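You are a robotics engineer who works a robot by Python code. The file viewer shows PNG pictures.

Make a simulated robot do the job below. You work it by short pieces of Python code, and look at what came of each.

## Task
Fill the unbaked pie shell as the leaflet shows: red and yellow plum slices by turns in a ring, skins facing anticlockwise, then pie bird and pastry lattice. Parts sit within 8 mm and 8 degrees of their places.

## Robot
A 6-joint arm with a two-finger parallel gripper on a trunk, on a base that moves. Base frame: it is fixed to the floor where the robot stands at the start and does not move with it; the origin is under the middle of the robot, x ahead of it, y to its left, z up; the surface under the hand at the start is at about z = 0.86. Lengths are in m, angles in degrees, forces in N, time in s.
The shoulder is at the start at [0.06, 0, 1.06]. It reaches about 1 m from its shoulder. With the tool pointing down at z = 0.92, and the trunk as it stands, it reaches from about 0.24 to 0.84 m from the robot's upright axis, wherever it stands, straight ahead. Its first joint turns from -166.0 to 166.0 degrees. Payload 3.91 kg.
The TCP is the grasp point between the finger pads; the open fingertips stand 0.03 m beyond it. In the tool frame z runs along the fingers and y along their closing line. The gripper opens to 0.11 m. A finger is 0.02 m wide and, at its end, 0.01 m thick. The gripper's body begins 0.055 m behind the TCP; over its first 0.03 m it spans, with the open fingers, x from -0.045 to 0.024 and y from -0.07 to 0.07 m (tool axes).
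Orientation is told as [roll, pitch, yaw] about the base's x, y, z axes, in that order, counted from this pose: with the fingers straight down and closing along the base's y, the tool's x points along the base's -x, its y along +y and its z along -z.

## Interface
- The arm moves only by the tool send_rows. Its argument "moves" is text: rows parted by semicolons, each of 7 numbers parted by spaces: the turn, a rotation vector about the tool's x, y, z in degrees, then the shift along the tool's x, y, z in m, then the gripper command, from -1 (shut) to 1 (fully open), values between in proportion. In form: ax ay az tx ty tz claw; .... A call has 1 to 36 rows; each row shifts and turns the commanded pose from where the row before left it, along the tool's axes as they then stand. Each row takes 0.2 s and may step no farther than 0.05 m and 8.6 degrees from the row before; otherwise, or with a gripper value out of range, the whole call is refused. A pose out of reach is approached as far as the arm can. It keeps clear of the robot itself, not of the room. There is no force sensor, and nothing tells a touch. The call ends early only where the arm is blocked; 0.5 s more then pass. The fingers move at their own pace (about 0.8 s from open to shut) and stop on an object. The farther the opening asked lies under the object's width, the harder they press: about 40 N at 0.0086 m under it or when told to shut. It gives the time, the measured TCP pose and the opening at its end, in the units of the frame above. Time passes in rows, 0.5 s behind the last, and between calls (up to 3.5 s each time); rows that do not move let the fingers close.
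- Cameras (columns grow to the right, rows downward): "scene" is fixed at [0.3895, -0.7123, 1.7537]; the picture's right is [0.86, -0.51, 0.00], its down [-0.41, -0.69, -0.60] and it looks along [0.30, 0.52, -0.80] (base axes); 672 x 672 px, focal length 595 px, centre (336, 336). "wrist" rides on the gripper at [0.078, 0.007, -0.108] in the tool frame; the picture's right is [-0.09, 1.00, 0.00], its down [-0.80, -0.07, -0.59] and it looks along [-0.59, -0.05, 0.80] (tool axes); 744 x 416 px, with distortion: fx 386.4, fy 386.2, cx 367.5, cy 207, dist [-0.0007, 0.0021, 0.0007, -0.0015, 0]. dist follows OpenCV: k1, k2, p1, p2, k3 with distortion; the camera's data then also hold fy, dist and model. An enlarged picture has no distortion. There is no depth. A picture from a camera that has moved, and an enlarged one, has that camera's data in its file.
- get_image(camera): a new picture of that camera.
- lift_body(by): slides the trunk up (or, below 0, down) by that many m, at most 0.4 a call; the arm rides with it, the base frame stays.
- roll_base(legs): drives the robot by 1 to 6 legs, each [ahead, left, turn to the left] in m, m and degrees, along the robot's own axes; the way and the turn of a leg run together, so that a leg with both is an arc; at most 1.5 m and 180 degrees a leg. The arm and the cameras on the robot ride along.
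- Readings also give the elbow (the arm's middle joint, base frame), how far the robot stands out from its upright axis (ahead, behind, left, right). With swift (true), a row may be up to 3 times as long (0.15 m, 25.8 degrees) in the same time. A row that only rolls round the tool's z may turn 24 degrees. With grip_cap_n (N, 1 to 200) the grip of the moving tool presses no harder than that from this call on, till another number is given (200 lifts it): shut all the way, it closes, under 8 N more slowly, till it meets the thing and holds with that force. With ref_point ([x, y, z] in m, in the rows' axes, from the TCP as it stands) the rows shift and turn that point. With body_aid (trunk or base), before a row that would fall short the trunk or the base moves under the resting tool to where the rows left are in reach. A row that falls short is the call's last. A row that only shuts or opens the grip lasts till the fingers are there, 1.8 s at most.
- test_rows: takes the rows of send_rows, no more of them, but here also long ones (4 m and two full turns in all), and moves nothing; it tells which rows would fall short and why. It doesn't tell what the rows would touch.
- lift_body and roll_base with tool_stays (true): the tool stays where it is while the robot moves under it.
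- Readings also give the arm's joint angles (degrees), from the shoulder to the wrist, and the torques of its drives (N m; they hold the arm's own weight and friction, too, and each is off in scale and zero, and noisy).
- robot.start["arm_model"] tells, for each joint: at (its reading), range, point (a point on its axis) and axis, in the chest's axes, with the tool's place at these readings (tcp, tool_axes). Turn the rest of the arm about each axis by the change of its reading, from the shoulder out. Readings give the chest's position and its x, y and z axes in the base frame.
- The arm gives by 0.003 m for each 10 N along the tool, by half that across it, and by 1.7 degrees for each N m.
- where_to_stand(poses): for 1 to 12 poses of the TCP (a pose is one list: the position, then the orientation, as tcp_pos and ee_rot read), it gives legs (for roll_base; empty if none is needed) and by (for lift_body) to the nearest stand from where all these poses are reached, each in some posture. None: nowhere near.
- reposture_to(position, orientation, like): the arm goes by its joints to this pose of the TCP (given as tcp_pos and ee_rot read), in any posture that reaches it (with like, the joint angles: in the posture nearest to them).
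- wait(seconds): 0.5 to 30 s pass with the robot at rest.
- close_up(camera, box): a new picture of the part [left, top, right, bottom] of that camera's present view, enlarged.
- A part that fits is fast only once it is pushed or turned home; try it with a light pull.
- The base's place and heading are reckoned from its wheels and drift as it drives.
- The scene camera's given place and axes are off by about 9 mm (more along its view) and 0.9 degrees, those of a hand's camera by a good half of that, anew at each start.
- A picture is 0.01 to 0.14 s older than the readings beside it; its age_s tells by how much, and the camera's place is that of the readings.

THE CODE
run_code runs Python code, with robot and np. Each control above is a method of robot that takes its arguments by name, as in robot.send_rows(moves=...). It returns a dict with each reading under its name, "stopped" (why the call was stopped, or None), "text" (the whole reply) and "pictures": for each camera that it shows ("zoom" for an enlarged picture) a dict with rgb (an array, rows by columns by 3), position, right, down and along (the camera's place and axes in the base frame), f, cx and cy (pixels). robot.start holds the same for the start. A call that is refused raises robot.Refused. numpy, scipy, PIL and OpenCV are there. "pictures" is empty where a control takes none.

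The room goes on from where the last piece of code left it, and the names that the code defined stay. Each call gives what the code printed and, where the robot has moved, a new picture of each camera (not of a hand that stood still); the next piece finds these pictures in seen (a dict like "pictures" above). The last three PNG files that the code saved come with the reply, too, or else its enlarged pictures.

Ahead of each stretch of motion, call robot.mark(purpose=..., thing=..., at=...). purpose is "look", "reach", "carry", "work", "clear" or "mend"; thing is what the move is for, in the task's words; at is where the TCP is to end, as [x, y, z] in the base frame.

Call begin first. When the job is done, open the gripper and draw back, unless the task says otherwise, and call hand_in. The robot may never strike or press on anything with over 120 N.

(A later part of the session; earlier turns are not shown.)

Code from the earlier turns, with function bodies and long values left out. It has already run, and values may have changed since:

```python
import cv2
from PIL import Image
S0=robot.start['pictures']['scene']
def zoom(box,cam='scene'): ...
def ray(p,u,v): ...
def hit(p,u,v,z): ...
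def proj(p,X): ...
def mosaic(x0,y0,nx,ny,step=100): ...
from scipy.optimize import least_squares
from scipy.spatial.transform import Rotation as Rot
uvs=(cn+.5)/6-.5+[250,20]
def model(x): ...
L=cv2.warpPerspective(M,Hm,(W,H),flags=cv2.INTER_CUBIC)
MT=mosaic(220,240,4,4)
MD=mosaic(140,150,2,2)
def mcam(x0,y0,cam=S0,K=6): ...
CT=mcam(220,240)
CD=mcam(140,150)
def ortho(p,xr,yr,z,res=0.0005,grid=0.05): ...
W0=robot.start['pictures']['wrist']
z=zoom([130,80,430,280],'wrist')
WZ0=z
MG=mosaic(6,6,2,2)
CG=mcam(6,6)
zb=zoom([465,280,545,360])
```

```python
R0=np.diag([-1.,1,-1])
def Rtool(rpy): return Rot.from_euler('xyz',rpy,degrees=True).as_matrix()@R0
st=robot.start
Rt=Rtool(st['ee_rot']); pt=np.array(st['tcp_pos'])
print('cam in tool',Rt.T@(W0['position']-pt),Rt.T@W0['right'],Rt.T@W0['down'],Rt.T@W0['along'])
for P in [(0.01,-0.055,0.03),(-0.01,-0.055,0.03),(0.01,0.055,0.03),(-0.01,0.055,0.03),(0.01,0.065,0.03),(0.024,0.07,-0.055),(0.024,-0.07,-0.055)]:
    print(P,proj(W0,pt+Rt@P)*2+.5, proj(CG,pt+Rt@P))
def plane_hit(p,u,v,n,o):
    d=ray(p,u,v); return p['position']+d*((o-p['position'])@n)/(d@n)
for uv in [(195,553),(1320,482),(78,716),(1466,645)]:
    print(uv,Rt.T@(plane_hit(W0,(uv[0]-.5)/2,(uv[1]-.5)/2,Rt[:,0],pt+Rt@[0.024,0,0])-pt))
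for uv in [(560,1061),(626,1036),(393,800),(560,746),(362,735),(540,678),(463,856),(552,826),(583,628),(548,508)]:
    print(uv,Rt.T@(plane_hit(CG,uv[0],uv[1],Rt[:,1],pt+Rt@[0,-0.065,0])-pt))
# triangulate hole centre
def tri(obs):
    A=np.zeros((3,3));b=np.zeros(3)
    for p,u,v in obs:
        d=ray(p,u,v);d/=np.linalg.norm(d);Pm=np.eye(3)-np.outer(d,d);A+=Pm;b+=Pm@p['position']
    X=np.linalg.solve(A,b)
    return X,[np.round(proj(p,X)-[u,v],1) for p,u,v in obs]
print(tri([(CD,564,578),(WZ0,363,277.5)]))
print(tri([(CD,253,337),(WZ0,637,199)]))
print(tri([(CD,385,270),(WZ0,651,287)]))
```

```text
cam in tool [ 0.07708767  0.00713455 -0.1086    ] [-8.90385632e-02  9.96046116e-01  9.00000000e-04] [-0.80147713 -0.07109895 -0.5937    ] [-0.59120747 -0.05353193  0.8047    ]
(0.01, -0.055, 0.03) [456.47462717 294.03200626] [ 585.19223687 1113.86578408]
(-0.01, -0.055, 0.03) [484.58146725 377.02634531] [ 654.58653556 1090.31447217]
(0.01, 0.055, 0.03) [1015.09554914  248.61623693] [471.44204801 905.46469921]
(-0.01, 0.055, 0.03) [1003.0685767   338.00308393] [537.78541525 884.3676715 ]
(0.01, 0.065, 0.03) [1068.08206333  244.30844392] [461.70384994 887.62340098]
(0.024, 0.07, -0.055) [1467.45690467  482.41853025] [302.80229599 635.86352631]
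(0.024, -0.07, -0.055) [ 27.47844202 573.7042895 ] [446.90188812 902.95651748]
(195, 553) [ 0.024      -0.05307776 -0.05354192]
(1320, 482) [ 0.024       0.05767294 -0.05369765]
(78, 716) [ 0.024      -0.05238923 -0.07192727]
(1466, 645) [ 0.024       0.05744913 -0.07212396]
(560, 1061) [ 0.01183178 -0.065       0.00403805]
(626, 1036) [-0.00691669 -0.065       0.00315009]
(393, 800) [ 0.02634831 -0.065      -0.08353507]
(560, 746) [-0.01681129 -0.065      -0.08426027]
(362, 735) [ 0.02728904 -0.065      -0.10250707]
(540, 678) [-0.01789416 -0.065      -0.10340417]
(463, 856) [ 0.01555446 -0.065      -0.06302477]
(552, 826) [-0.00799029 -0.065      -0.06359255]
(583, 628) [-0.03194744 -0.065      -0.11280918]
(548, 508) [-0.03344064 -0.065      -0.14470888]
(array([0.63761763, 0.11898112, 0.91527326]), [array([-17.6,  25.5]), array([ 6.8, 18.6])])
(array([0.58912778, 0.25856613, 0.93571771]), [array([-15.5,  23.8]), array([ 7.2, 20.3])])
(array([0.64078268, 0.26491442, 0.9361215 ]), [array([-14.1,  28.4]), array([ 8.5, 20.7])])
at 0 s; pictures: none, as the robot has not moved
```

```python
def wmosaic(K=3,box=None):
    # undistorted enlarged wrist picture from close-ups
    base=robot.get_image(camera='wrist')['pictures']['wrist']
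    x0,y0,x1,y1=box or (0,0,744,416)
    c={k:base[k] for k in ('position','right','down','along')}
    c['f']=base['f']*K; c['cx']=(base['cx']-x0+.5)*K-.5; c['cy']=(base['cy']-y0+.5)*K-.5
    out=np.zeros(((y1-y0)*K,(x1-x0)*K,3),np.uint8)
    tw,th=int(744/K)-8,int(416/K)-8
    for a in range(x0,x1,tw):
        for b in range(y0,y1,th):
            a1,b1=min(a+tw,x1),min(b+th,y1)
            l=min(max(a-4,0),744-tw-8);t=min(max(b-4,0),416-th-8)
            z=zoom([l,t,l+tw+8,t+th+8],'wrist')
            U,V=np.meshgrid(np.arange((a-x0)*K,(a1-x0)*K),np.arange((b-y0)*K,(b1-y0)*K))
            D=c['along']+((U-c['cx'])/c['f'])[...,None]*c['right']+((V-c['cy'])/c['f'])[...,None]*c['down']
            uv=proj(z,z['position']+D)
            out[(b-y0)*K:(b1-y0)*K,(a-x0)*K:(a1-x0)*K]=cv2.remap(z['rgb'],uv[...,0].astype(np.float32),uv[...,1].astype(np.float32),cv2.INTER_CUBIC)
    c['rgb']=out
    return c
WM0=wmosaic(3)
Image.fromarray(WM0['rgb']).save('wm0.png')
z=zoom([0,150,140,290],'wrist'); print({a:b for a,b in z.items() if a!='rgb'},z['rgb'].shape)
```

```text
{'position': array([0.3889, 0.2355, 1.2376]), 'right': array([ 8.730e-02,  9.962e-01, -9.000e-04]), 'down': array([ 0.8016, -0.0697,  0.5937]), 'along': array([ 0.5913, -0.0525, -0.8047]), 'f': 1152.0, 'cx': 1133.1, 'cy': 170.1, 'age_s': 0.052} (417, 744, 3)
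at 0 s; pictures: none, as the robot has not moved
```

View /workdir/runs/start0/wm0.png

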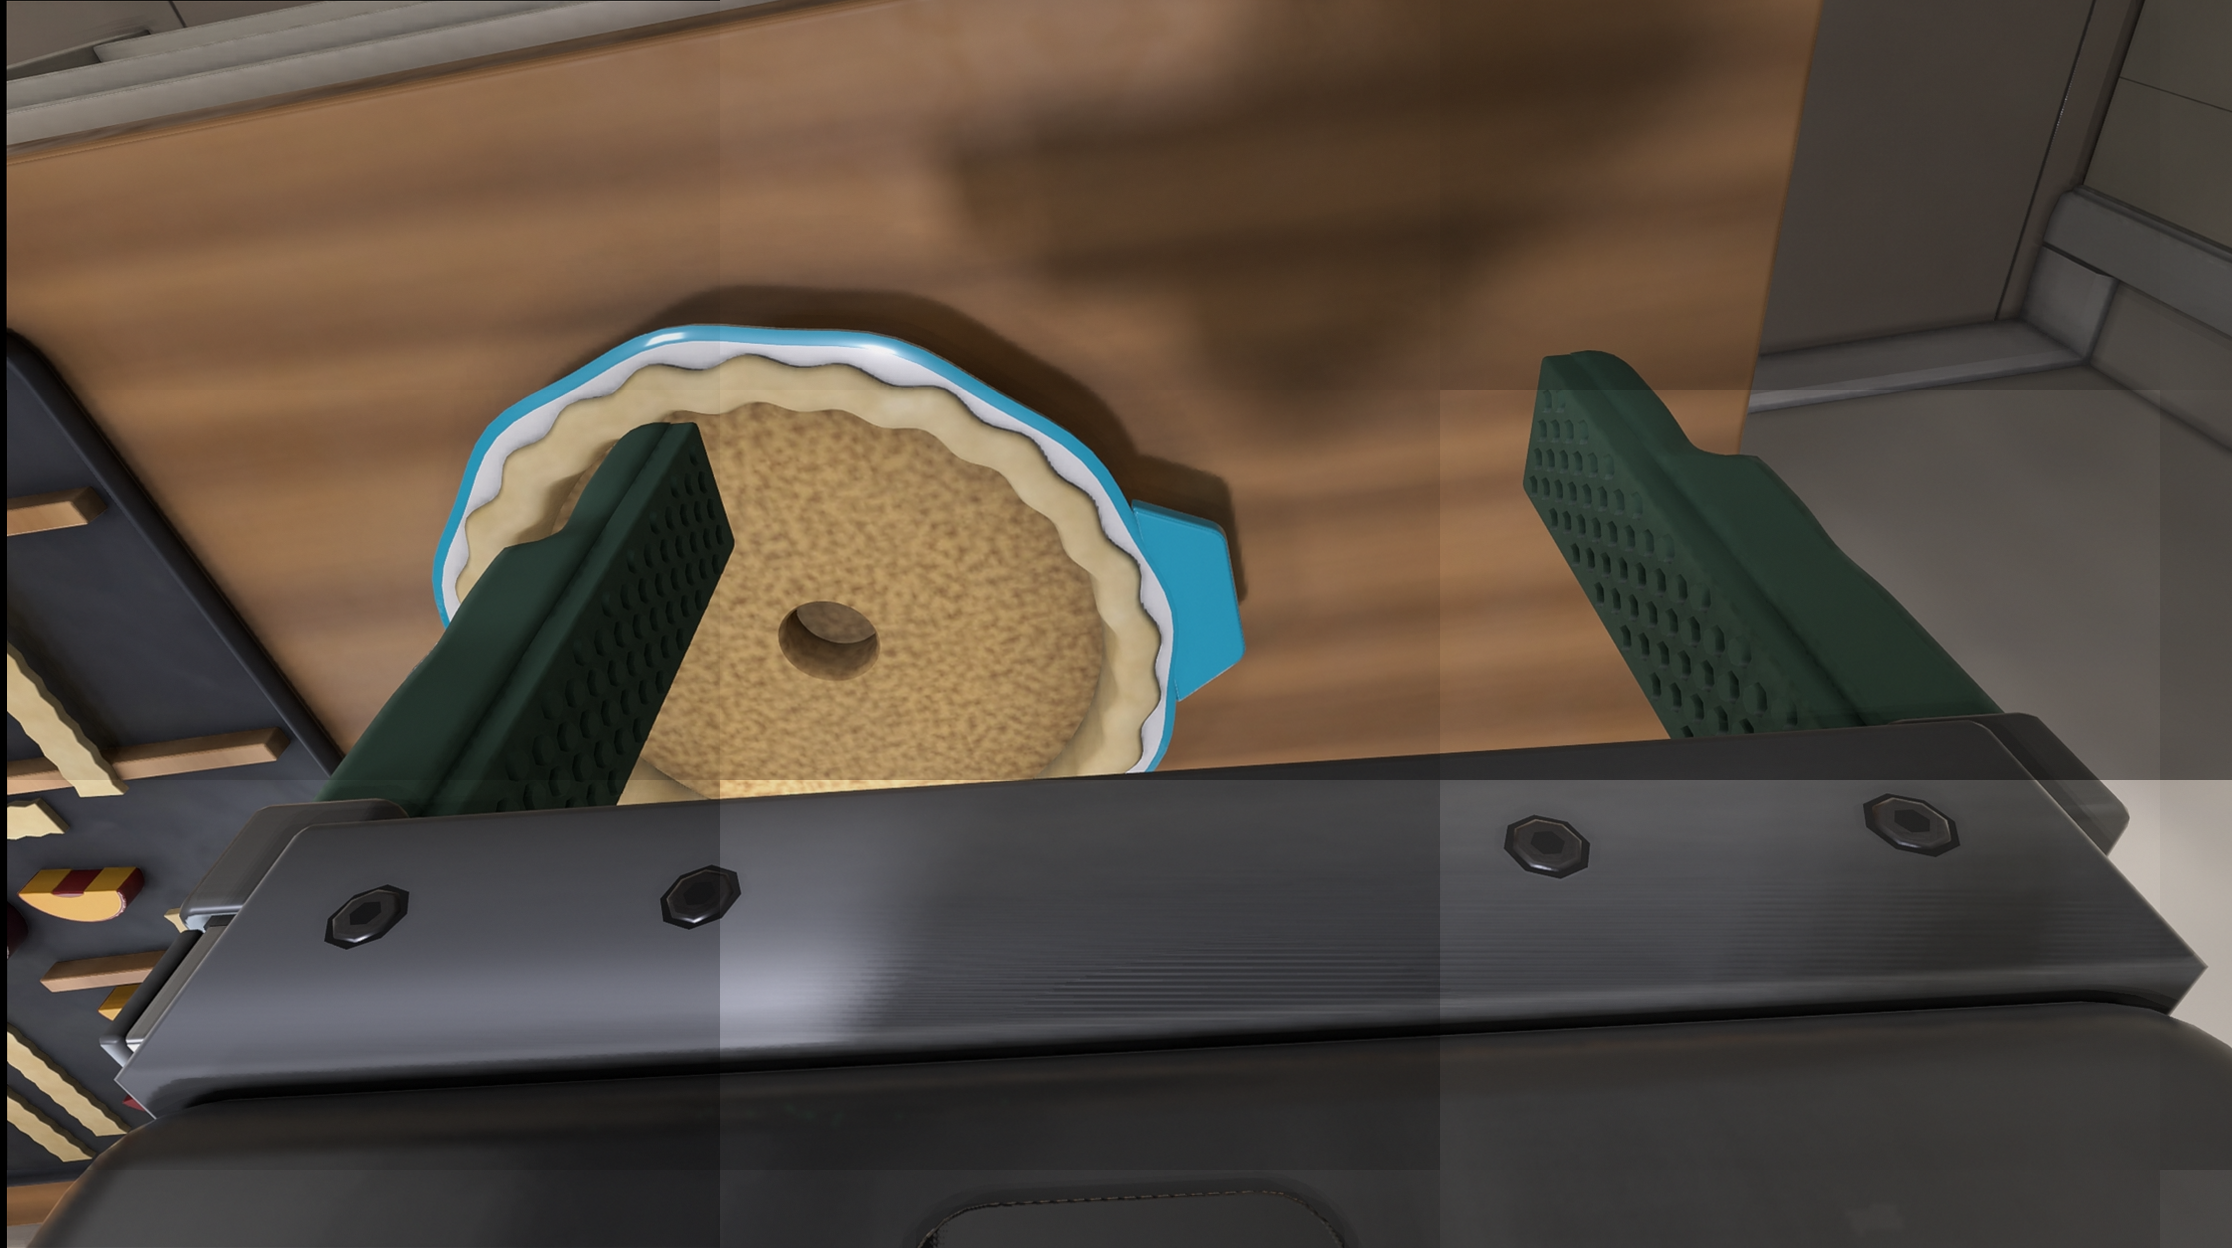

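```python
k=2400/2032
SC={'A':[(1213,161),(1247,193),(776,482),(742,450)],
'B':[(1221,245),(1256,277),(878,518),(843,485)],
'C':[(649,560),(679,598),(205,841),(177,800)],
'D':[(693,716),(641,734),(931,1346),(989,1324)],
'E':[(813,653),(769,678),(1221,1194),(1267,1160)],
'F':[(1578,587),(1616,624),(1213,888),(1174,848)],
'G':[(1703,631),(1746,667),(1264,1038),(1222,995)],
'H':[(1347,1171),(1390,1217),(926,1578),(884,1524)]}
SC={a:np.array(b,float)*k for a,b in SC.items()}
def sheet(items,half=20,K=6,ncol=8):
    tiles=[]
    for im,(u,v),lab in items:
        Mx=np.float32([[K,0,half*K-u*K],[0,K,half*K-v*K]])
        t=cv2.warpAffine(im,Mx,(2*half*K,2*half*K),flags=cv2.INTER_CUBIC)
        c=half*K
        for a,b in (((c-14,c),(c-4,c)),((c+4,c),(c+14,c)),((c,c-14),(c,c-4)),((c,c+4),(c,c+14))): cv2.line(t,a,b,(0,255,0),1)
        cv2.putText(t,lab,(3,16),0,0.55,(0,255,255),1); t[-1]=255;t[:,-1]=255
        tiles.append(t)
    while len(tiles)%ncol: tiles.append(np.zeros_like(tiles[0]))
    return np.vstack([np.hstack(tiles[i:i+ncol]) for i in range(0,len(tiles),ncol)])
Image.fromarray(sheet([(MT,p,f'{a}{i}') for a in SC for i,p in enumerate(SC[a])],half=16)).save('sc.png')
WC={'C0':(126,793),'C1':(80,796),'D0':(68,829),'D1':(38,803),'r1f':(88,521),'r1n':(70,497),'r2f':(277,757),'r2n':(262,737),'r3f':(52,991),'r3n':(40,978),'F3':(128,1133),'F2':(98,1134),'G3':(95,1158),'G2':(66,1160)}
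RS={'r1f':(243,603),'r1n':(221,613),'r2f':(523,442),'r2n':(503,452),'r3f':(1168,649),'r3n':(1148,659)}
RS={a:np.array(b)*k for a,b in RS.items()}
Image.fromarray(sheet([(WM0['rgb'],p,a) for a,p in WC.items()]+[(MT,p,a) for a,p in RS.items()],half=16)).save('wc.png')
```

```text
at 0 s; pictures: sc.png, wc.png
```

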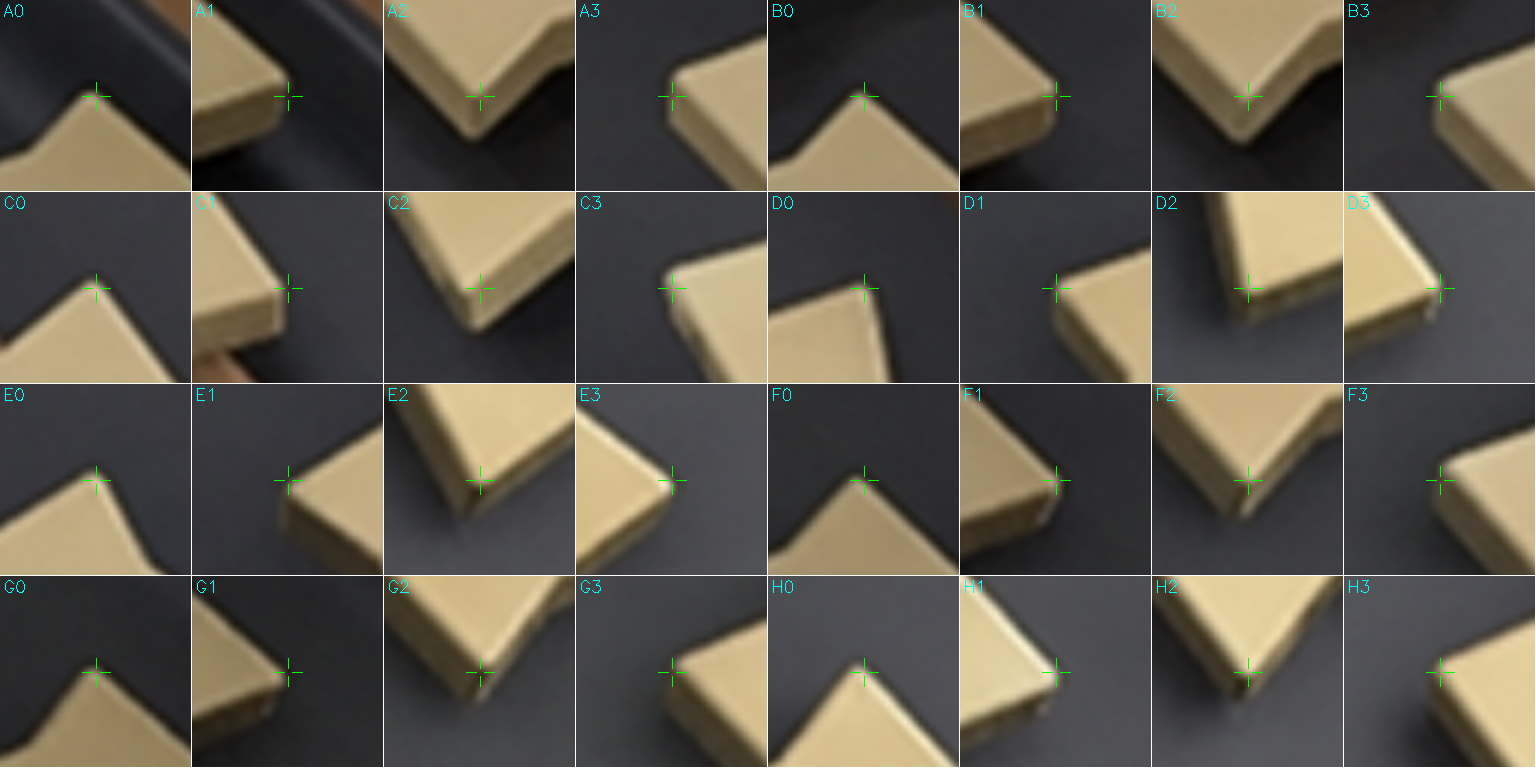

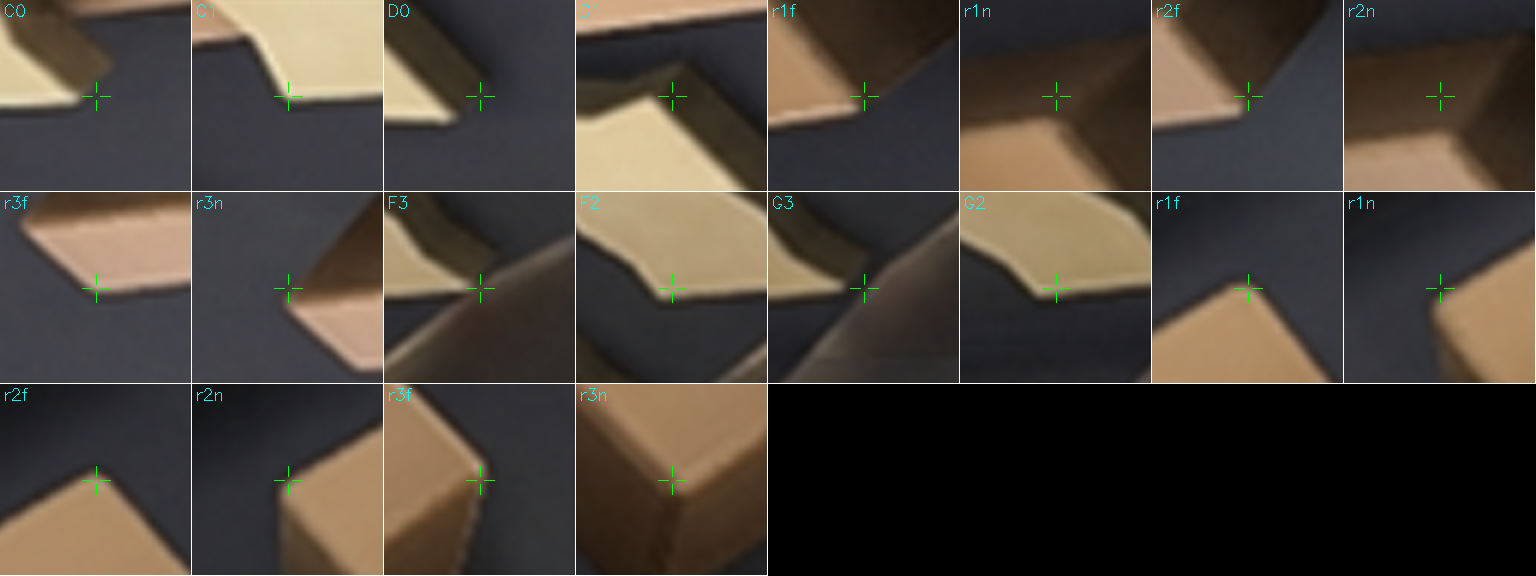

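```python
corr={'A':[(-.7,-1.2),(.5,-2.5),(0,0),(0,-3.3)],'B':[(-.3,-1),(.3,-1.5),(0,1),(0,-1.7)],'C':[(0,-2),(-.5,0),(0,0),(-1,-2.7)],'D':[(.7,-1),(0,0),(0,1),(.5,-.5)],'E':[(.5,-1.7),(-.5,1),(-.5,.3),(.5,.8)],'F':[(-.7,-1),(.7,0),(0,.5),(0,-2.5)],'G':[(-.5,-1.5),(0,.7),(0,-.5),(0,-1)],'H':[(-.3,-1.5),(.3,.3),(0,.3),(-.3,-.7)]}
SC={a:SC[a]+np.array(corr[a]) for a in SC}
WC={'C0':(124,793.8),'C1':(79.8,796.7),'D0':(64.5,833),'D1':(34.7,803),'r1f':(87.3,523.5),'r1n':(70,501),'r2f':(276.3,760),'r2n':(263.7,743),'r3f':(51.7,992),'r3n':(39.7,980.3),'F0':(127,1133),'F1':(96,1135.7),'G0':(92.5,1158),'G1':(63,1161.5)}
for a,d in {'r1f':(-.5,-1.3),'r1n':(-1,3),'r2f':(0,-1.7),'r2n':(-1,1),'r3f':(1,-2.5),'r3n':(1,2)}.items(): RS[a]=RS[a]+d
def adj(p,rv,dt):
    c=dict(p);R=Rot.from_rotvec(rv).as_matrix()
    for a in ('right','down','along'): c[a]=R@p[a]
    c['position']=p['position']+dt
    return c
def orthonorm(p):
    U,_,Vt=np.linalg.svd(np.array([p['right'],p['down'],p['along']]));Q=U@Vt
    c=dict(p);c['right'],c['down'],c['along']=Q;return c
LONG='ADEG'
def strip_corners(x,y,th,z,Ln,w):
    e=np.array([np.cos(th),np.sin(th),0]);n=np.array([-e[1],e[0],0]);c=np.array([x,y,z])
    return np.array([c+e*Ln/2+n*w/2,c+e*Ln/2-n*w/2,c-e*Ln/2-n*w/2,c-e*Ln/2+n*w/2])
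names=list(SC)
x0=[]
for a in names:
    P=np.array([hit(CT,u,v,0.87) for u,v in SC[a]]);c=P.mean(0);e=P[0]+P[1]-P[2]-P[3]
    sgn=np.cross(e,P[0]-P[1])[2]
    print(a,c.round(4),np.degrees(np.arctan2(e[1],e[0])).round(1),np.linalg.norm(e/2).round(4),np.sign(sgn))
    x0+=[c[0],c[1],np.arctan2(e[1],e[0])]
SG={a:(1 if a not in 'DE' else -1) for a in names}
def res(x,full=False):
    cs=lambda p:adj(p,x[0:3],x[3:6])
    cw=adj(WM0,Rt@x[6:9],Rt@x[9:12])
    zf,zr,L1,L2,w=x[12:17]
    r=[];P={}
    ct=cs(CT)
    for i,a in enumerate(names):
        C=strip_corners(*x[17+3*i:20+3*i],zr if a in 'ABC' else zf,L1 if a in LONG else L2,w*SG[a])
        r+=list((proj(ct,C)-SC[a]).ravel()/1.0)
        for j in range(4):P[f'{a}{j}']=C[j]
    zrail=x[41]
    for a in RS: P[a]=hit(ct,*RS[a],zrail)
    for a in WC: r+=list((proj(cw,P[a])-WC[a])/1.0)
    hole=hit(cs(CD),564,578,x[42]); r+=list((proj(cw,hole)-(829,640))/1.0)
    # finger features
    T=lambda *p:pt+Rt@np.array(p)
    hw=x[43];zt=x[44];g=0.0549
    for Pp,uv in [((hw,-g,zt),(695,422)),((-hw,-g,zt),(735,542)),((hw,g,zt),(1542,356)),((-hw,g,zt),(1523,485))]:
        r+=list((proj(cw,T(*Pp))-uv)/4.)
    hb,yb,zb0,zb1=x[45:49]
    for Pp,uv in [((hb,-yb,zb1),(115,1079)),((hb,yb,zb1),(2206,966)),((hb,-yb,zb0),(300,826)),((hb,yb,zb0),(1978,722))]:
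        r+=list((proj(cw,T(*Pp))-uv)/4.)
    cg=cs(CG)
    for Pp,uv in [((hw,-g-0.007,zt),(556,1064)),((-hw,-g-.007,zt),(628,1038)),((hb,-yb,zb0),(393,800)),((-hb,-yb,zb0),(562,746)),((hb,-yb,zb1),(362,735)),((-hb,-yb,zb1),(540,678))]:
        r+=list((proj(cg,T(*Pp))-uv)/4.)
    r+=list(x[0:3]/np.radians(.7))+list(x[3:6]/0.009)+list(x[6:9]/np.radians(.4))+list(x[9:12]/0.004)
    r+=[(zf-0.868)/0.006,(hw-0.01)/0.001,(zt-0.03)/0.001,(zb0+0.055)/0.002,(zr-zrail-0.0037)/0.001]
    if full: return P,hole
    return np.array(r)
xx=np.r_[np.zeros(12),0.868,0.878,0.23,0.185,0.019,x0,0.874,0.89,0.01,0.03,0.024,0.055,-0.055,-0.073]
s=least_squares(res,xx,x_scale=0.01)
x=s.x;X1=x.copy()
print(s.cost,np.round(s.fun,1))
sd=np.sqrt(np.diag(np.linalg.inv(s.jac.T@s.jac)))
print('scene',np.degrees(x[:3]),x[3:6],'wrist',np.degrees(x[6:9]),x[9:12]);print(x[12:17],x[41:]);print(sd[:17].round(4))
print(x[17:41].reshape(-1,3));print(res(x,True)[1])
```

```text
A [ 0.9049 -0.1482  0.87  ] 6.5 0.24 1.0
B [ 0.904  -0.1833  0.87  ] 6.8 0.1924 1.0
C [ 0.6339 -0.1897  0.87  ] 1.2 0.1898 1.0
D [ 0.679  -0.3568  0.87  ] 80.8 0.2342 -1.0
E [ 0.7568 -0.3589  0.87  ] 94.4 0.2339 -1.0
F [ 0.9143 -0.3724  0.87  ] 3.8 0.1891 1.0
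G [ 0.9173 -0.417   0.87  ] 6.7 0.2361 1.0
H [ 0.7028 -0.5084  0.87  ] 5.5 0.1871 1.0
6092.500246469261 [  2.9  -3.3   3.   -3.5  -2.9   3.   -2.5   2.2  -0.4  -0.1   0.2   0.4
   0.1   0.2   0.2  -0.5  -0.6   3.7  -1.1   4.   -3.9   2.2  -0.8   0.9
  27.7 -22.7  27.5 -26.1  -3.4 -10.9  -2.6  -7.8  -2.4  -3.6  -1.7  -3.2
   2.2   3.    1.5   2.1  -0.9   4.2  -0.8   5.1  -0.9   0.7   0.5  -0.2
   2.2   2.1   1.7   2.1  -3.2   3.6  -3.2   2.5  -2.6   1.7  -2.    2.5
   2.2  -1.4   2.   -1.9   3.6   7.8   4.7   7.7 -31.8 -53.2 -20.1 -55.2
   7.2  15.3   7.   16.8   0.7   8.8   0.8  10.3   3.5   9.1   2.6   9.8
   6.    4.4   6.2   4.4   7.2   6.3   7.9   6.2   0.5   1.3   1.6   1.1
   1.1   1.7  -4.4   1.8  -4.5   1.8   0.4   1.    0.6  -2.4   0.5   0.9
   0.6  -1.2  -1.2   0.2  -0.8   0.1  -0.1   0.   -2.1   0.3  -0.2  -1.9
  -3.6  -0.9  -2.2   1.5  -0.6   1.4   7.9  -4.4  -2.6   0.1  -2.   -0.1
  -1.3  -1.    2.8  -0.2  -0.3   1.   -0.4]
scene [-1.52131472  1.02608277 -0.44424616] [ 0.01278111  0.07132933 -0.03999012] wrist [-1.05879241  0.05844435 -0.81099454] [-0.00034737 -0.00525566 -0.00386829]
[0.88507674 0.89866803 0.2156491  0.17063163 0.01797533] [ 0.89539005  0.90676876  0.0097836   0.02970024  0.0196099   0.05935611
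 -0.05291132 -0.07293846]
[0.0024 0.0014 0.003  0.0026 0.0052 0.0039 0.0018 0.0013 0.0028 0.0004
 0.0004 0.001  0.0018 0.0018 0.0013 0.001  0.0001]
[[ 0.8545335  -0.15911372  0.09728309]
 [ 0.85387872 -0.19024451  0.10101441]
 [ 0.61142416 -0.19206008 -0.00207382]
 [ 0.66266919 -0.3347169   1.36613674]
 [ 0.72856912 -0.33976943  1.64946985]
 [ 0.87136326 -0.35462595  0.04620958]
 [ 0.87438368 -0.39527505  0.10173482]
 [ 0.67890347 -0.47614435  0.08495201]]
[0.63482245 0.11893782 0.90676876]
at 0 s; pictures: none, as the robot has not moved
```

```python
WC['E0']=WC.pop('D0');WC['E1']=WC.pop('D1')
s=least_squares(res,xx,x_scale=0.01)
x=s.x;X1=x.copy()
print(s.cost,np.round(s.fun,1))
sd=np.sqrt(np.diag(np.linalg.inv(s.jac.T@s.jac)))
print('scene',np.degrees(x[:3]),x[3:6],'wrist',np.degrees(x[6:9]),x[9:12]);print(x[12:17],x[41:]);print(sd[:17].round(4))
print(x[17:41].reshape(-1,3));print(res(x,True)[1])
cs=lambda p:adj(p,X1[0:3],X1[3:6])
Image.fromarray(ortho(cs(S0),(0.3,1.2),(-0.75,0.55),0.86,res=0.001,grid=0.1)).save('o_all.png')
Image.fromarray(ortho(cs(S0),(-0.1,0.8),(-0.75,0.55),0.0,res=0.001,grid=0.1)).save('o_floor.png')
```

```text
14.482138850901748 [ 0.3  0.   0.2 -0.6 -0.5  0.3  0.   0.1 -0.4  0.1  0.3  0.   0.   0.
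  0.1 -0.2  0.3  0.2  0.1 -0.3 -1.6  0.5  1.3 -0.1 -0.1  0.6  0.2 -0.3
  0.  -0.  -0.1 -0.1 -0.2  0.   0.3  0.3  0.1  0.3 -0.3 -0.5 -0.5 -0.
  0.3  0.3 -0.2  0.1  0.5 -0.3 -0.1  0.2 -0.  -0.2  0.3  0.3 -0.3 -0.4
 -0.6 -0.3  0.5  0.4  0.3  0.2 -0.2 -0.3 -0.2  0.1  0.7 -0.1  0.2 -0.7
 -0.7  0.1  0.3 -0.5 -0.1  0.6  0.6 -0.3 -0.5  0.2 -0.1  0.   0.2 -0.2
 -0.4  0.1  0.2 -0.1 -0.2  0.   0.2  0.3  0.2  0.6  0.4 -0.4  0.2  0.2
 -0.1 -0.3 -0.4  0.1 -0.4  0.1 -0.2  0.1  0.3  0.2  0.1 -0.4  0.9 -0.9
 -0.3 -0.4 -0.5 -0.2  0.  -0.9  0.6  0.6 -0.4  0.7 -1.2  1.4 -1.   0.3
  0.5 -0.7 -1.  -0.6 -1.2 -0.6 -1.  -0.   0.6 -0.4 -0.   0.1  0.8]
scene [-0.8056096   1.00894243 -0.69867396] [ 0.0022523   0.00419309 -0.00637486] wrist [-0.40522679 -0.23178839 -0.46073377] [-2.25942116e-03 -3.90088841e-03 -7.69667488e-05]
[0.87136959 0.88319714 0.22786587 0.18246203 0.01915068] [ 0.87874242  0.89688787  0.0095835   0.02995815  0.02257037  0.05400223
 -0.05475376 -0.07309581]
[0.0024 0.0013 0.0029 0.0028 0.0055 0.004  0.0017 0.0014 0.0027 0.0004
 0.0003 0.001  0.0019 0.0018 0.0013 0.0011 0.0001]
[[ 8.77458381e-01 -1.84813559e-01  9.05962432e-02]
 [ 8.76586615e-01 -2.18182224e-01  9.73055269e-02]
 [ 6.18461063e-01 -2.18486786e-01 -1.25221657e-03]
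 [ 6.64302591e-01 -3.75537833e-01  1.40282644e+00]
 [ 7.40080727e-01 -3.78894805e-01  1.64111323e+00]
 [ 8.92380517e-01 -3.94792104e-01  4.74221452e-02]
 [ 8.95057684e-01 -4.38138567e-01  1.00645027e-01]
 [ 6.86246767e-01 -5.23772178e-01  8.09520449e-02]]
[0.64383841 0.11193115 0.89688787]
at 0 s; pictures: o_all.png, o_floor.png
```

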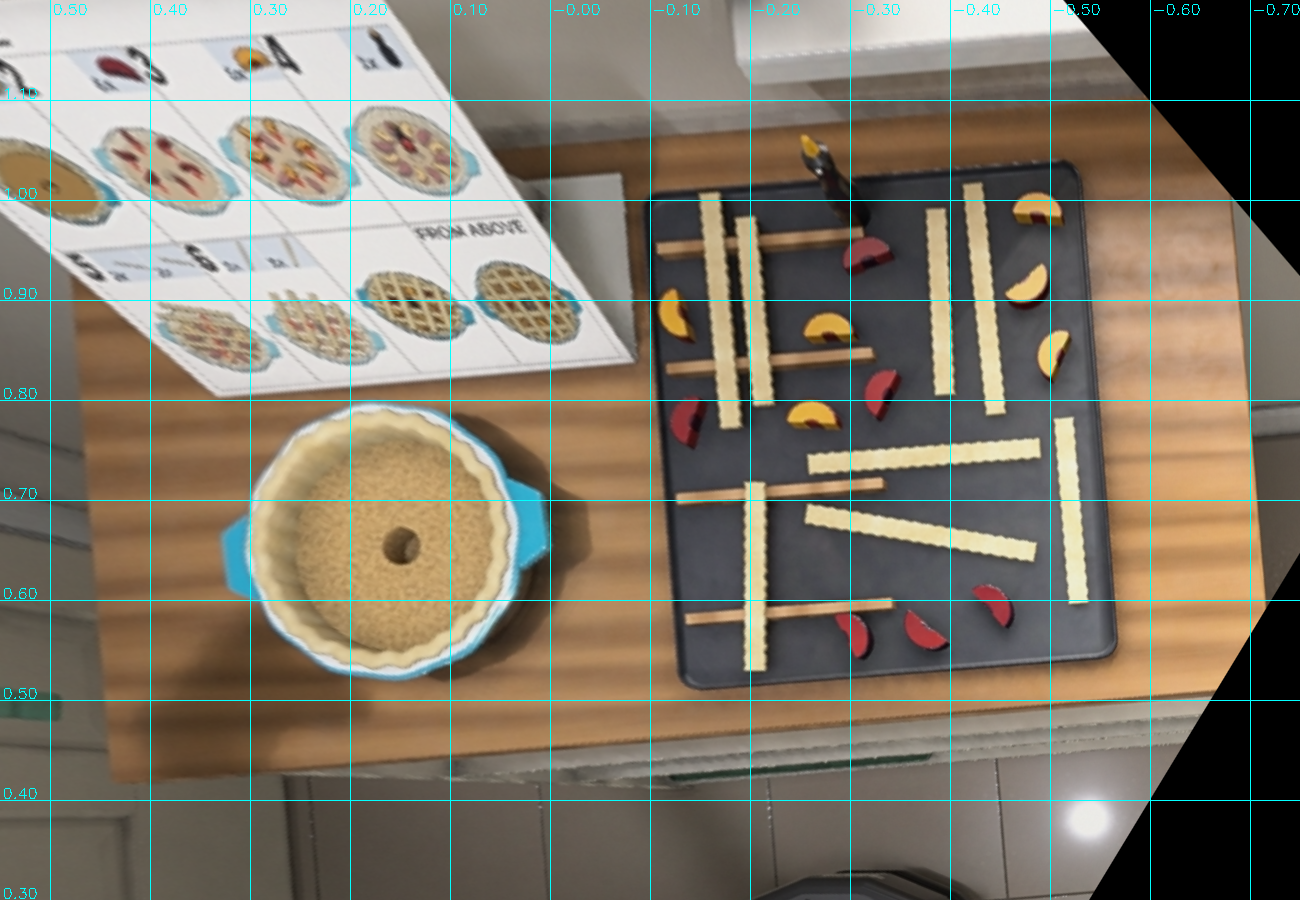

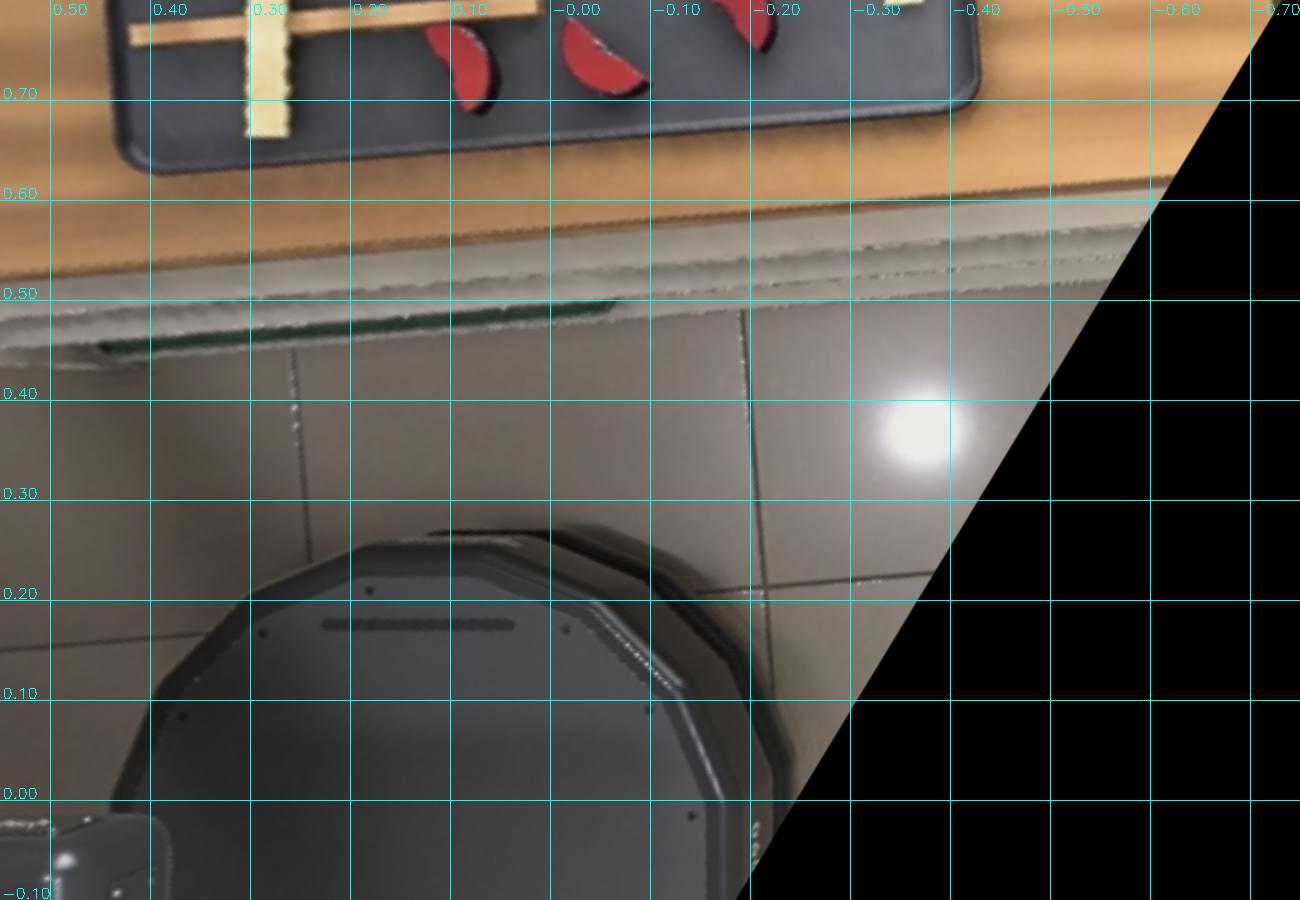

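```python
from scipy.ndimage import map_coordinates, gaussian_filter
from scipy.optimize import minimize
CT1=cs(CT);CD1=cs(CD)
ZT=0.8675
TIPS={'R1':[(449,927),(371,1044),(478,1000)],'R2':[(578,1098),(555,1243),(498,1175)],'R3':[(742,1229),(698,1377),(790,1310)],
'R4':[(651,403),(776,376),(712,343)],'R5':[(1014,745),(1157,727),(1085,686)],'R6':[(1296,499),(1416,562),(1375,485)],
'Y1':[(896,283),(977,216),(905,213)],'Y2':[(1080,499),(1170,589),(1160,508)],'Y3':[(859,570),(935,668),(935,582)],
'Y4':[(1741,773),(1839,886),(1830,790)],'Y5':[(1548,867),(1692,908),(1610,948)],'Y6':[(1438,1095),(1590,1072),(1510,1023)]}
SL={}
for a,t in TIPS.items():
    P=np.array([hit(CT1,u*k,v*k,ZT+0.012) for u,v in t])
    e=P[0]-P[1];ch=np.linalg.norm(e);e/=ch;n=np.array([-e[1],e[0],0]);m=(P[0]+P[1])/2
    if (P[2]-m)@n<0:e=-e;n=-n
    sg=(P[2]-m)@n
    c=m+n*0.0103
    SL[a]=np.array([c[0],c[1],np.arctan2(e[1],e[0])])
    print(a,c.round(4),np.degrees(SL[a][2]).round(1),ch.round(4),sg.round(4))
def slice_outline(ch,sg,n=24):
    R=(ch*ch/4+sg*sg)/(2*sg);al=np.arcsin(min(1,ch/2/R))
    t=np.linspace(-al,al,n)
    arc=np.c_[-R*np.sin(t),sg/2-R+R*np.cos(t)]   # from +u tip to -u tip
    return arc
def place2(P,pose,z):
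    c,s_=np.cos(pose[2]),np.sin(pose[2])
    return np.c_[pose[0]+c*P[:,0]-s_*P[:,1],pose[1]+s_*P[:,0]+c*P[:,1],np.full(len(P),z)]
def draw(im,p,P,col=(0,255,0),closed=True,off=(0,0),K=1):
    uv=(proj(p,P)-off+.5)*K-.5
    cv2.polylines(im,[np.round(uv*16).astype(np.int32)],closed,col,1,cv2.LINE_AA,4)
def crop(p,X,half,K):
    uv=np.round(proj(p,X)).astype(int);off=uv-half
    t=cv2.warpAffine(p['rgb'],np.float32([[K,0,(.5-off[0])*K-.5],[0,K,(.5-off[1])*K-.5]]),(2*half*K,2*half*K),flags=cv2.INTER_CUBIC)
    return t,off
def show_slices(p,SLd,z0,shape,half=110,K=2,ncol=4):
    tiles=[]
    for a,ps in SLd.items():
        t,off=crop(p,[ps[0],ps[1],z0+0.006],half,K)
        t=(255*(t/255.)**0.7).astype(np.uint8)
        o=slice_outline(*shape[:2])
        draw(t,p,place2(o,ps,z0+shape[2]),off=off,K=K);draw(t,p,place2(o,ps,z0),(0,160,255),off=off,K=K)
        cv2.putText(t,a,(3,16),0,0.6,(0,255,255),1);tiles.append(t)
    while len(tiles)%ncol: tiles.append(np.zeros_like(tiles[0]))
    return np.vstack([np.hstack(tiles[i:i+ncol]) for i in range(0,len(tiles),ncol)])
Image.fromarray(show_slices(CT1,SL,ZT,(0.0495,0.0205,0.012))).save('sl.png')
```

```text
R1 [ 0.5653 -0.3153  0.8795] -151.0 0.0469 0.0213
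R2 [ 0.5627 -0.3787  0.8795] 50.5 0.0473 0.0204
R3 [ 0.5949 -0.4524  0.8795] -138.6 0.0474 0.0204
R4 [ 0.773  -0.1462  0.8795] -16.4 0.0471 0.0208
R5 [ 0.8014 -0.3345  0.8795] -23.3 0.0488 0.0192
R6 [ 0.9372 -0.3218  0.8795] -66.8 0.0466 0.0215
Y1 [ 0.8746 -0.134   0.8795] 13.8 0.046 0.0204
Y2 [ 0.8659 -0.2874  0.8795] -85.6 0.0471 0.0202
Y3 [ 0.7805 -0.2726  0.8795] -90.8 0.0467 0.0198
Y4 [ 0.9819 -0.4927  0.8795] -93.5 0.0476 0.0215
Y5 [ 0.9018 -0.486   0.8795] 129.6 0.0459 0.0229
Y6 [ 0.8391 -0.5042  0.8795] -22.4 0.0488 0.0198
at 0 s; pictures: sl.png
```

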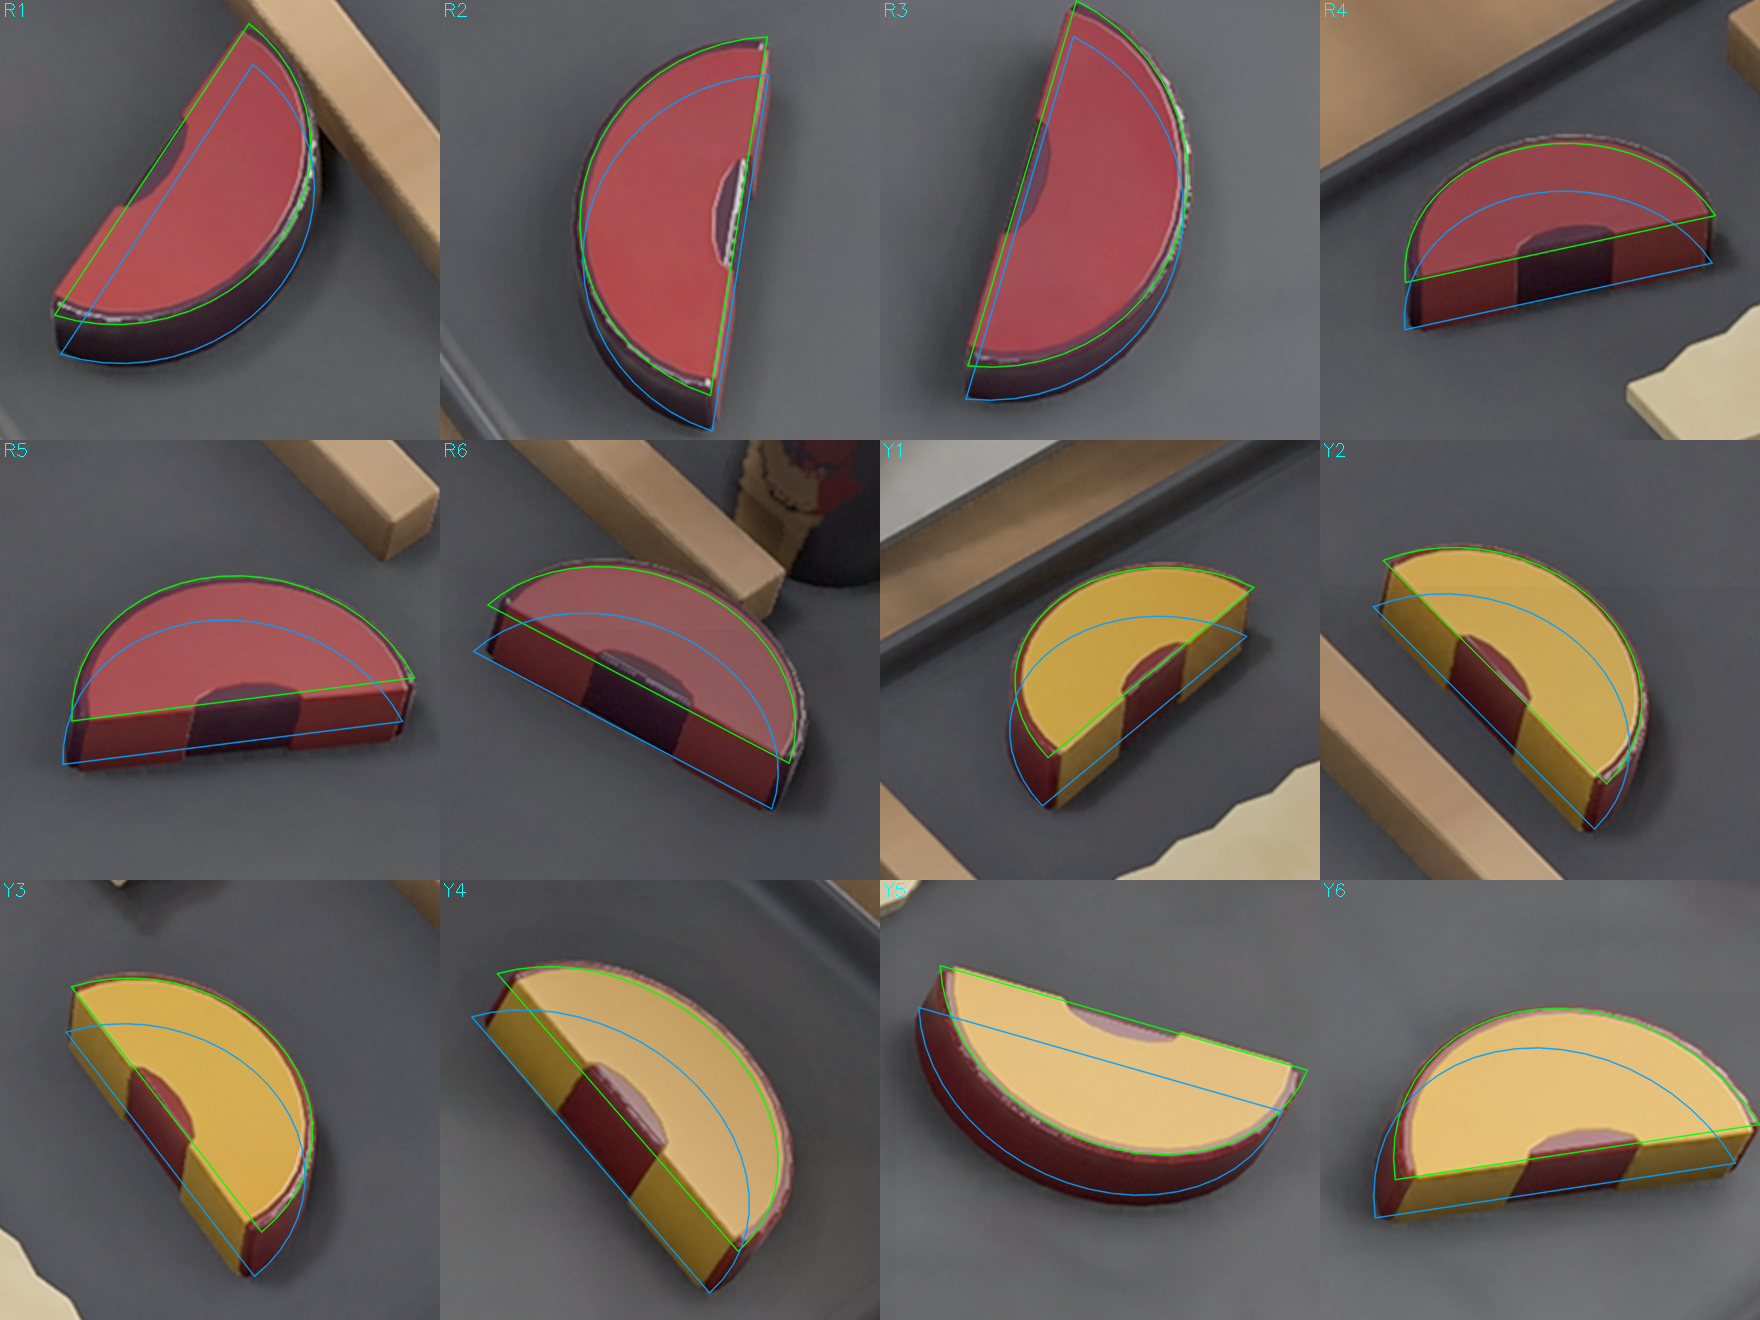

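```python
def labgrad(rgb,sig):
    lab=cv2.cvtColor(rgb.astype(np.float32)/255,cv2.COLOR_RGB2Lab)
    gx=np.stack([gaussian_filter(lab[...,i],sig,order=(0,1)) for i in range(3)],-1)
    gy=np.stack([gaussian_filter(lab[...,i],sig,order=(1,0)) for i in range(3)],-1)
    return gx,gy
def edge_score(p,G,off,P,T,pw=1.0,mask=None):
    uv=proj(p,P)-off; t=proj(p,P+T*1e-4)-off-uv; t/=np.linalg.norm(t,axis=1)[:,None]+1e-12
    u=uv[:,0].astype(np.float32)[None];v=uv[:,1].astype(np.float32)[None]
    gx=np.stack([map_coordinates(G[0][...,i],[uv[:,1],uv[:,0]],order=1) for i in range(3)],-1)
    gy=np.stack([map_coordinates(G[1][...,i],[uv[:,1],uv[:,0]],order=1) for i in range(3)],-1)
    g=np.linalg.norm(-t[:,1:2]*gx+t[:,0:1]*gy,axis=1)
    if mask is not None: g=g*mask
    return (g**pw).sum()
def slice_edges(ps,z0,shape,campos,vis=None):
    ch,sg,th,sk=shape
    R=(ch*ch/4+sg*sg)/(2*sg);cv_=sg/2-R
    al=np.arcsin(min(1,ch/2/R));t=np.linspace(-al*.93,al*.93,40)
    nrm=np.c_[np.sin(t),np.cos(t)];tan=np.c_[np.cos(t),-np.sin(t)]
    fl=nrm*(R-sk)+[0,cv_];ou=nrm*R+[0,cv_]
    u=np.r_[np.linspace(-ch/2+.002,-.009,12),np.linspace(.009,ch/2-.002,12)]
    cd=np.c_[u,np.full(24,-sg/2)];ct=np.tile([1.,0],(24,1))
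    z=[0,0,ps[2]]
    if vis is None:
        d=campos-np.array([ps[0],ps[1],z0]);d[2]=0;d/=np.linalg.norm(d)
        vis=(place2(nrm,z,0)@d>0.1, place2(np.array([[0,-1.]]),z,0)[0]@d>0.15)
    P=[place2(fl,ps,z0+th),place2(cd,ps,z0+th),place2(ou[vis[0]],ps,z0)];T=[place2(tan,z,0),place2(ct,z,0),place2(tan[vis[0]],z,0)]
    if vis[1]: P.append(place2(cd,ps,z0));T.append(place2(ct,z,0))
    return np.vstack(P),np.vstack(T),vis
def fit_slice(p,ps,z0,shape,sigs=(4,2,1.2),half=160,free_shape=False):
    uv=np.round(proj(p,[ps[0],ps[1],z0])).astype(int);off=np.maximum(uv-half,0)
    sub=p['rgb'][off[1]:uv[1]+half,off[0]:uv[0]+half]
    vis=slice_edges(ps,z0,shape,p['position'])[2]
    ps=np.array(ps,float);shape=np.array(shape,float)
    for sg in sigs:
        G=labgrad(sub,sg)
        n=6 if free_shape else 3
        def f(d):
            sh=shape+(np.r_[d[3:6]*1e-3,0] if free_shape else 0)
            P,T,_=slice_edges(ps+d[:3]*[1e-3,1e-3,.04],z0,sh,p['position'],vis)
            return -edge_score(p,G,off,P,T,0.7)
        o=minimize(f,np.zeros(n),method='Nelder-Mead',options=dict(initial_simplex=np.vstack([np.zeros(n),np.eye(n)*0.15*sg]),xatol=.01,fatol=1e-3))
        ps=ps+o.x[:3]*[1e-3,1e-3,.04]
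        if free_shape: shape=shape+np.r_[o.x[3:6]*1e-3,0]
    return ps,shape,-o.fun
for a in SL:
    ps,sh,sc=fit_slice(CT1,SL[a],ZT,(0.048,0.0218,0.013,0.0012),free_shape=True)
    print(a,ps[:2].round(4),np.degrees(ps[2]).round(1),sh.round(4),round(sc))
    SL[a]=ps
```

```text
R1 [ 0.5647 -0.3157] -152.8 [0.0493 0.0216 0.0143 0.0012] 390
R2 [ 0.5621 -0.3796] 50.3 [0.049  0.0217 0.0153 0.0012] 386
R3 [ 0.5942 -0.4529] -138.7 [0.0489 0.0215 0.0152 0.0012] 350
R4 [ 0.7732 -0.1468] -16.0 [0.049  0.0218 0.0143 0.0012] 315
R5 [ 0.8009 -0.3362] -24.9 [0.0489 0.0217 0.0143 0.0012] 339
R6 [ 0.9375 -0.3232] -68.3 [0.0489 0.0215 0.0145 0.0012] 283
Y1 [ 0.8737 -0.1354] 14.9 [0.0493 0.0217 0.0143 0.0012] 494
Y2 [ 0.8649 -0.2887] -86.9 [0.0493 0.0216 0.0144 0.0012] 475
Y3 [ 0.7794 -0.2734] -92.1 [0.0492 0.0216 0.0144 0.0012] 499
Y4 [ 0.982  -0.4938] -94.4 [0.049  0.0216 0.0146 0.0012] 420
Y5 [ 0.9003 -0.4866] 129.3 [0.0491 0.0218 0.0141 0.0012] 480
Y6 [ 0.8388 -0.505 ] -23.0 [0.0489 0.0217 0.0142 0.0012] 463
at 0 s; pictures: none, as the robot has not moved
```

```python
SHAPE=(0.049,0.0217,0.0143,0.0012)
WM1=adj(WM0,Rt@X1[6:9],Rt@X1[9:12])
print('handle corners',tri([(CD1,254,335),(WM1,1221,527)]),tri([(CD1,384,268),(WM1,1245,655)]))
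for z in (0.897,):
    Image.fromarray(np.hstack([ortho(CD1,(0.49,0.82),(-0.05,0.30),z,res=0.0004,grid=0.05),ortho(WM1,(0.49,0.82),(-0.05,0.30),z,res=0.0004,grid=0.05)])).save('od1.png')
for z in (0.922,):
    Image.fromarray(np.hstack([ortho(CD1,(0.49,0.82),(-0.06,0.29),z,res=0.0004,grid=0.05),ortho(WM1,(0.49,0.82),(-0.06,0.29),z,res=0.0004,grid=0.05)])).save('od2.png')
# leaflet
S1=cs(S0)
def model(x):
    R=Rot.from_euler('yz',[x[0],x[1]]).as_matrix()
    o=np.array([x[3],x[4],0.862]);w,h=x[5],x[6]
    return np.array([o+R@[0,0,h],o+R@[0,-w,h],o+R@[0,-w,0],o])
s=least_squares(lambda x:(proj(S1,model(x))-uvs).ravel(),[0.5,0.1,0,0.8,0.3,0.4,0.3]);LEAF=model(s.x)
print(np.degrees(s.x[:2]),s.x[5:],s.fun.round(2));print(LEAF)
# bird
ZB=cs(zb)
base=hit(ZB,326,410,ZT);print('bird base approx',base)
for z in (0.94,0.95,0.96,0.97):print(z,hit(ZB,420,124,z))
print('wall cab corner',[hit(S1,474,80,z).round(3) for z in (1.3,1.35,1.4,1.45)])
print('sill corner',[hit(CT1,1535*k,92*k,z).round(3) for z in (0.92,0.95,1.0,1.05)])
```

```text
handle corners (array([0.59749924, 0.25654613, 0.91258662]), [array([-1.2,  2.3]), array([1. , 2.4])]) (array([0.64982462, 0.26364452, 0.91406624]), [array([0.1, 0.1]), array([ 0.1, -0.1])])
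[30.1393775   4.79341193] [0.41703403 0.29719993] [-0.05  0.01  0.05 -0.   -0.05 -0.01  0.05 -0.  ]
[[ 0.95190233  0.34070431  1.11902044]
 [ 0.98675105 -0.07487113  1.11902044]
 [ 0.83804734 -0.08734091  0.862     ]
 [ 0.80319861  0.32823453  0.862     ]]
bird base approx [ 0.98408842 -0.31082481  0.8675    ]
0.94 [ 1.00079226 -0.29674068  0.94      ]
0.95 [ 0.99324834 -0.3018361   0.95      ]
0.96 [ 0.98570442 -0.30693153  0.96      ]
0.97 [ 0.97816049 -0.31202695  0.97      ]
wall cab corner [array([ 0.931, -0.168,  1.3  ]), array([ 0.871, -0.228,  1.35 ]), array([ 0.81 , -0.288,  1.4  ]), array([ 0.75 , -0.349,  1.45 ])]
sill corner [array([ 1.087, -0.224,  0.92 ]), array([ 1.062, -0.242,  0.95 ]), array([ 1.02 , -0.271,  1.   ]), array([ 0.978, -0.3  ,  1.05 ])]
at 0 s; pictures: od1.png, od2.png
```

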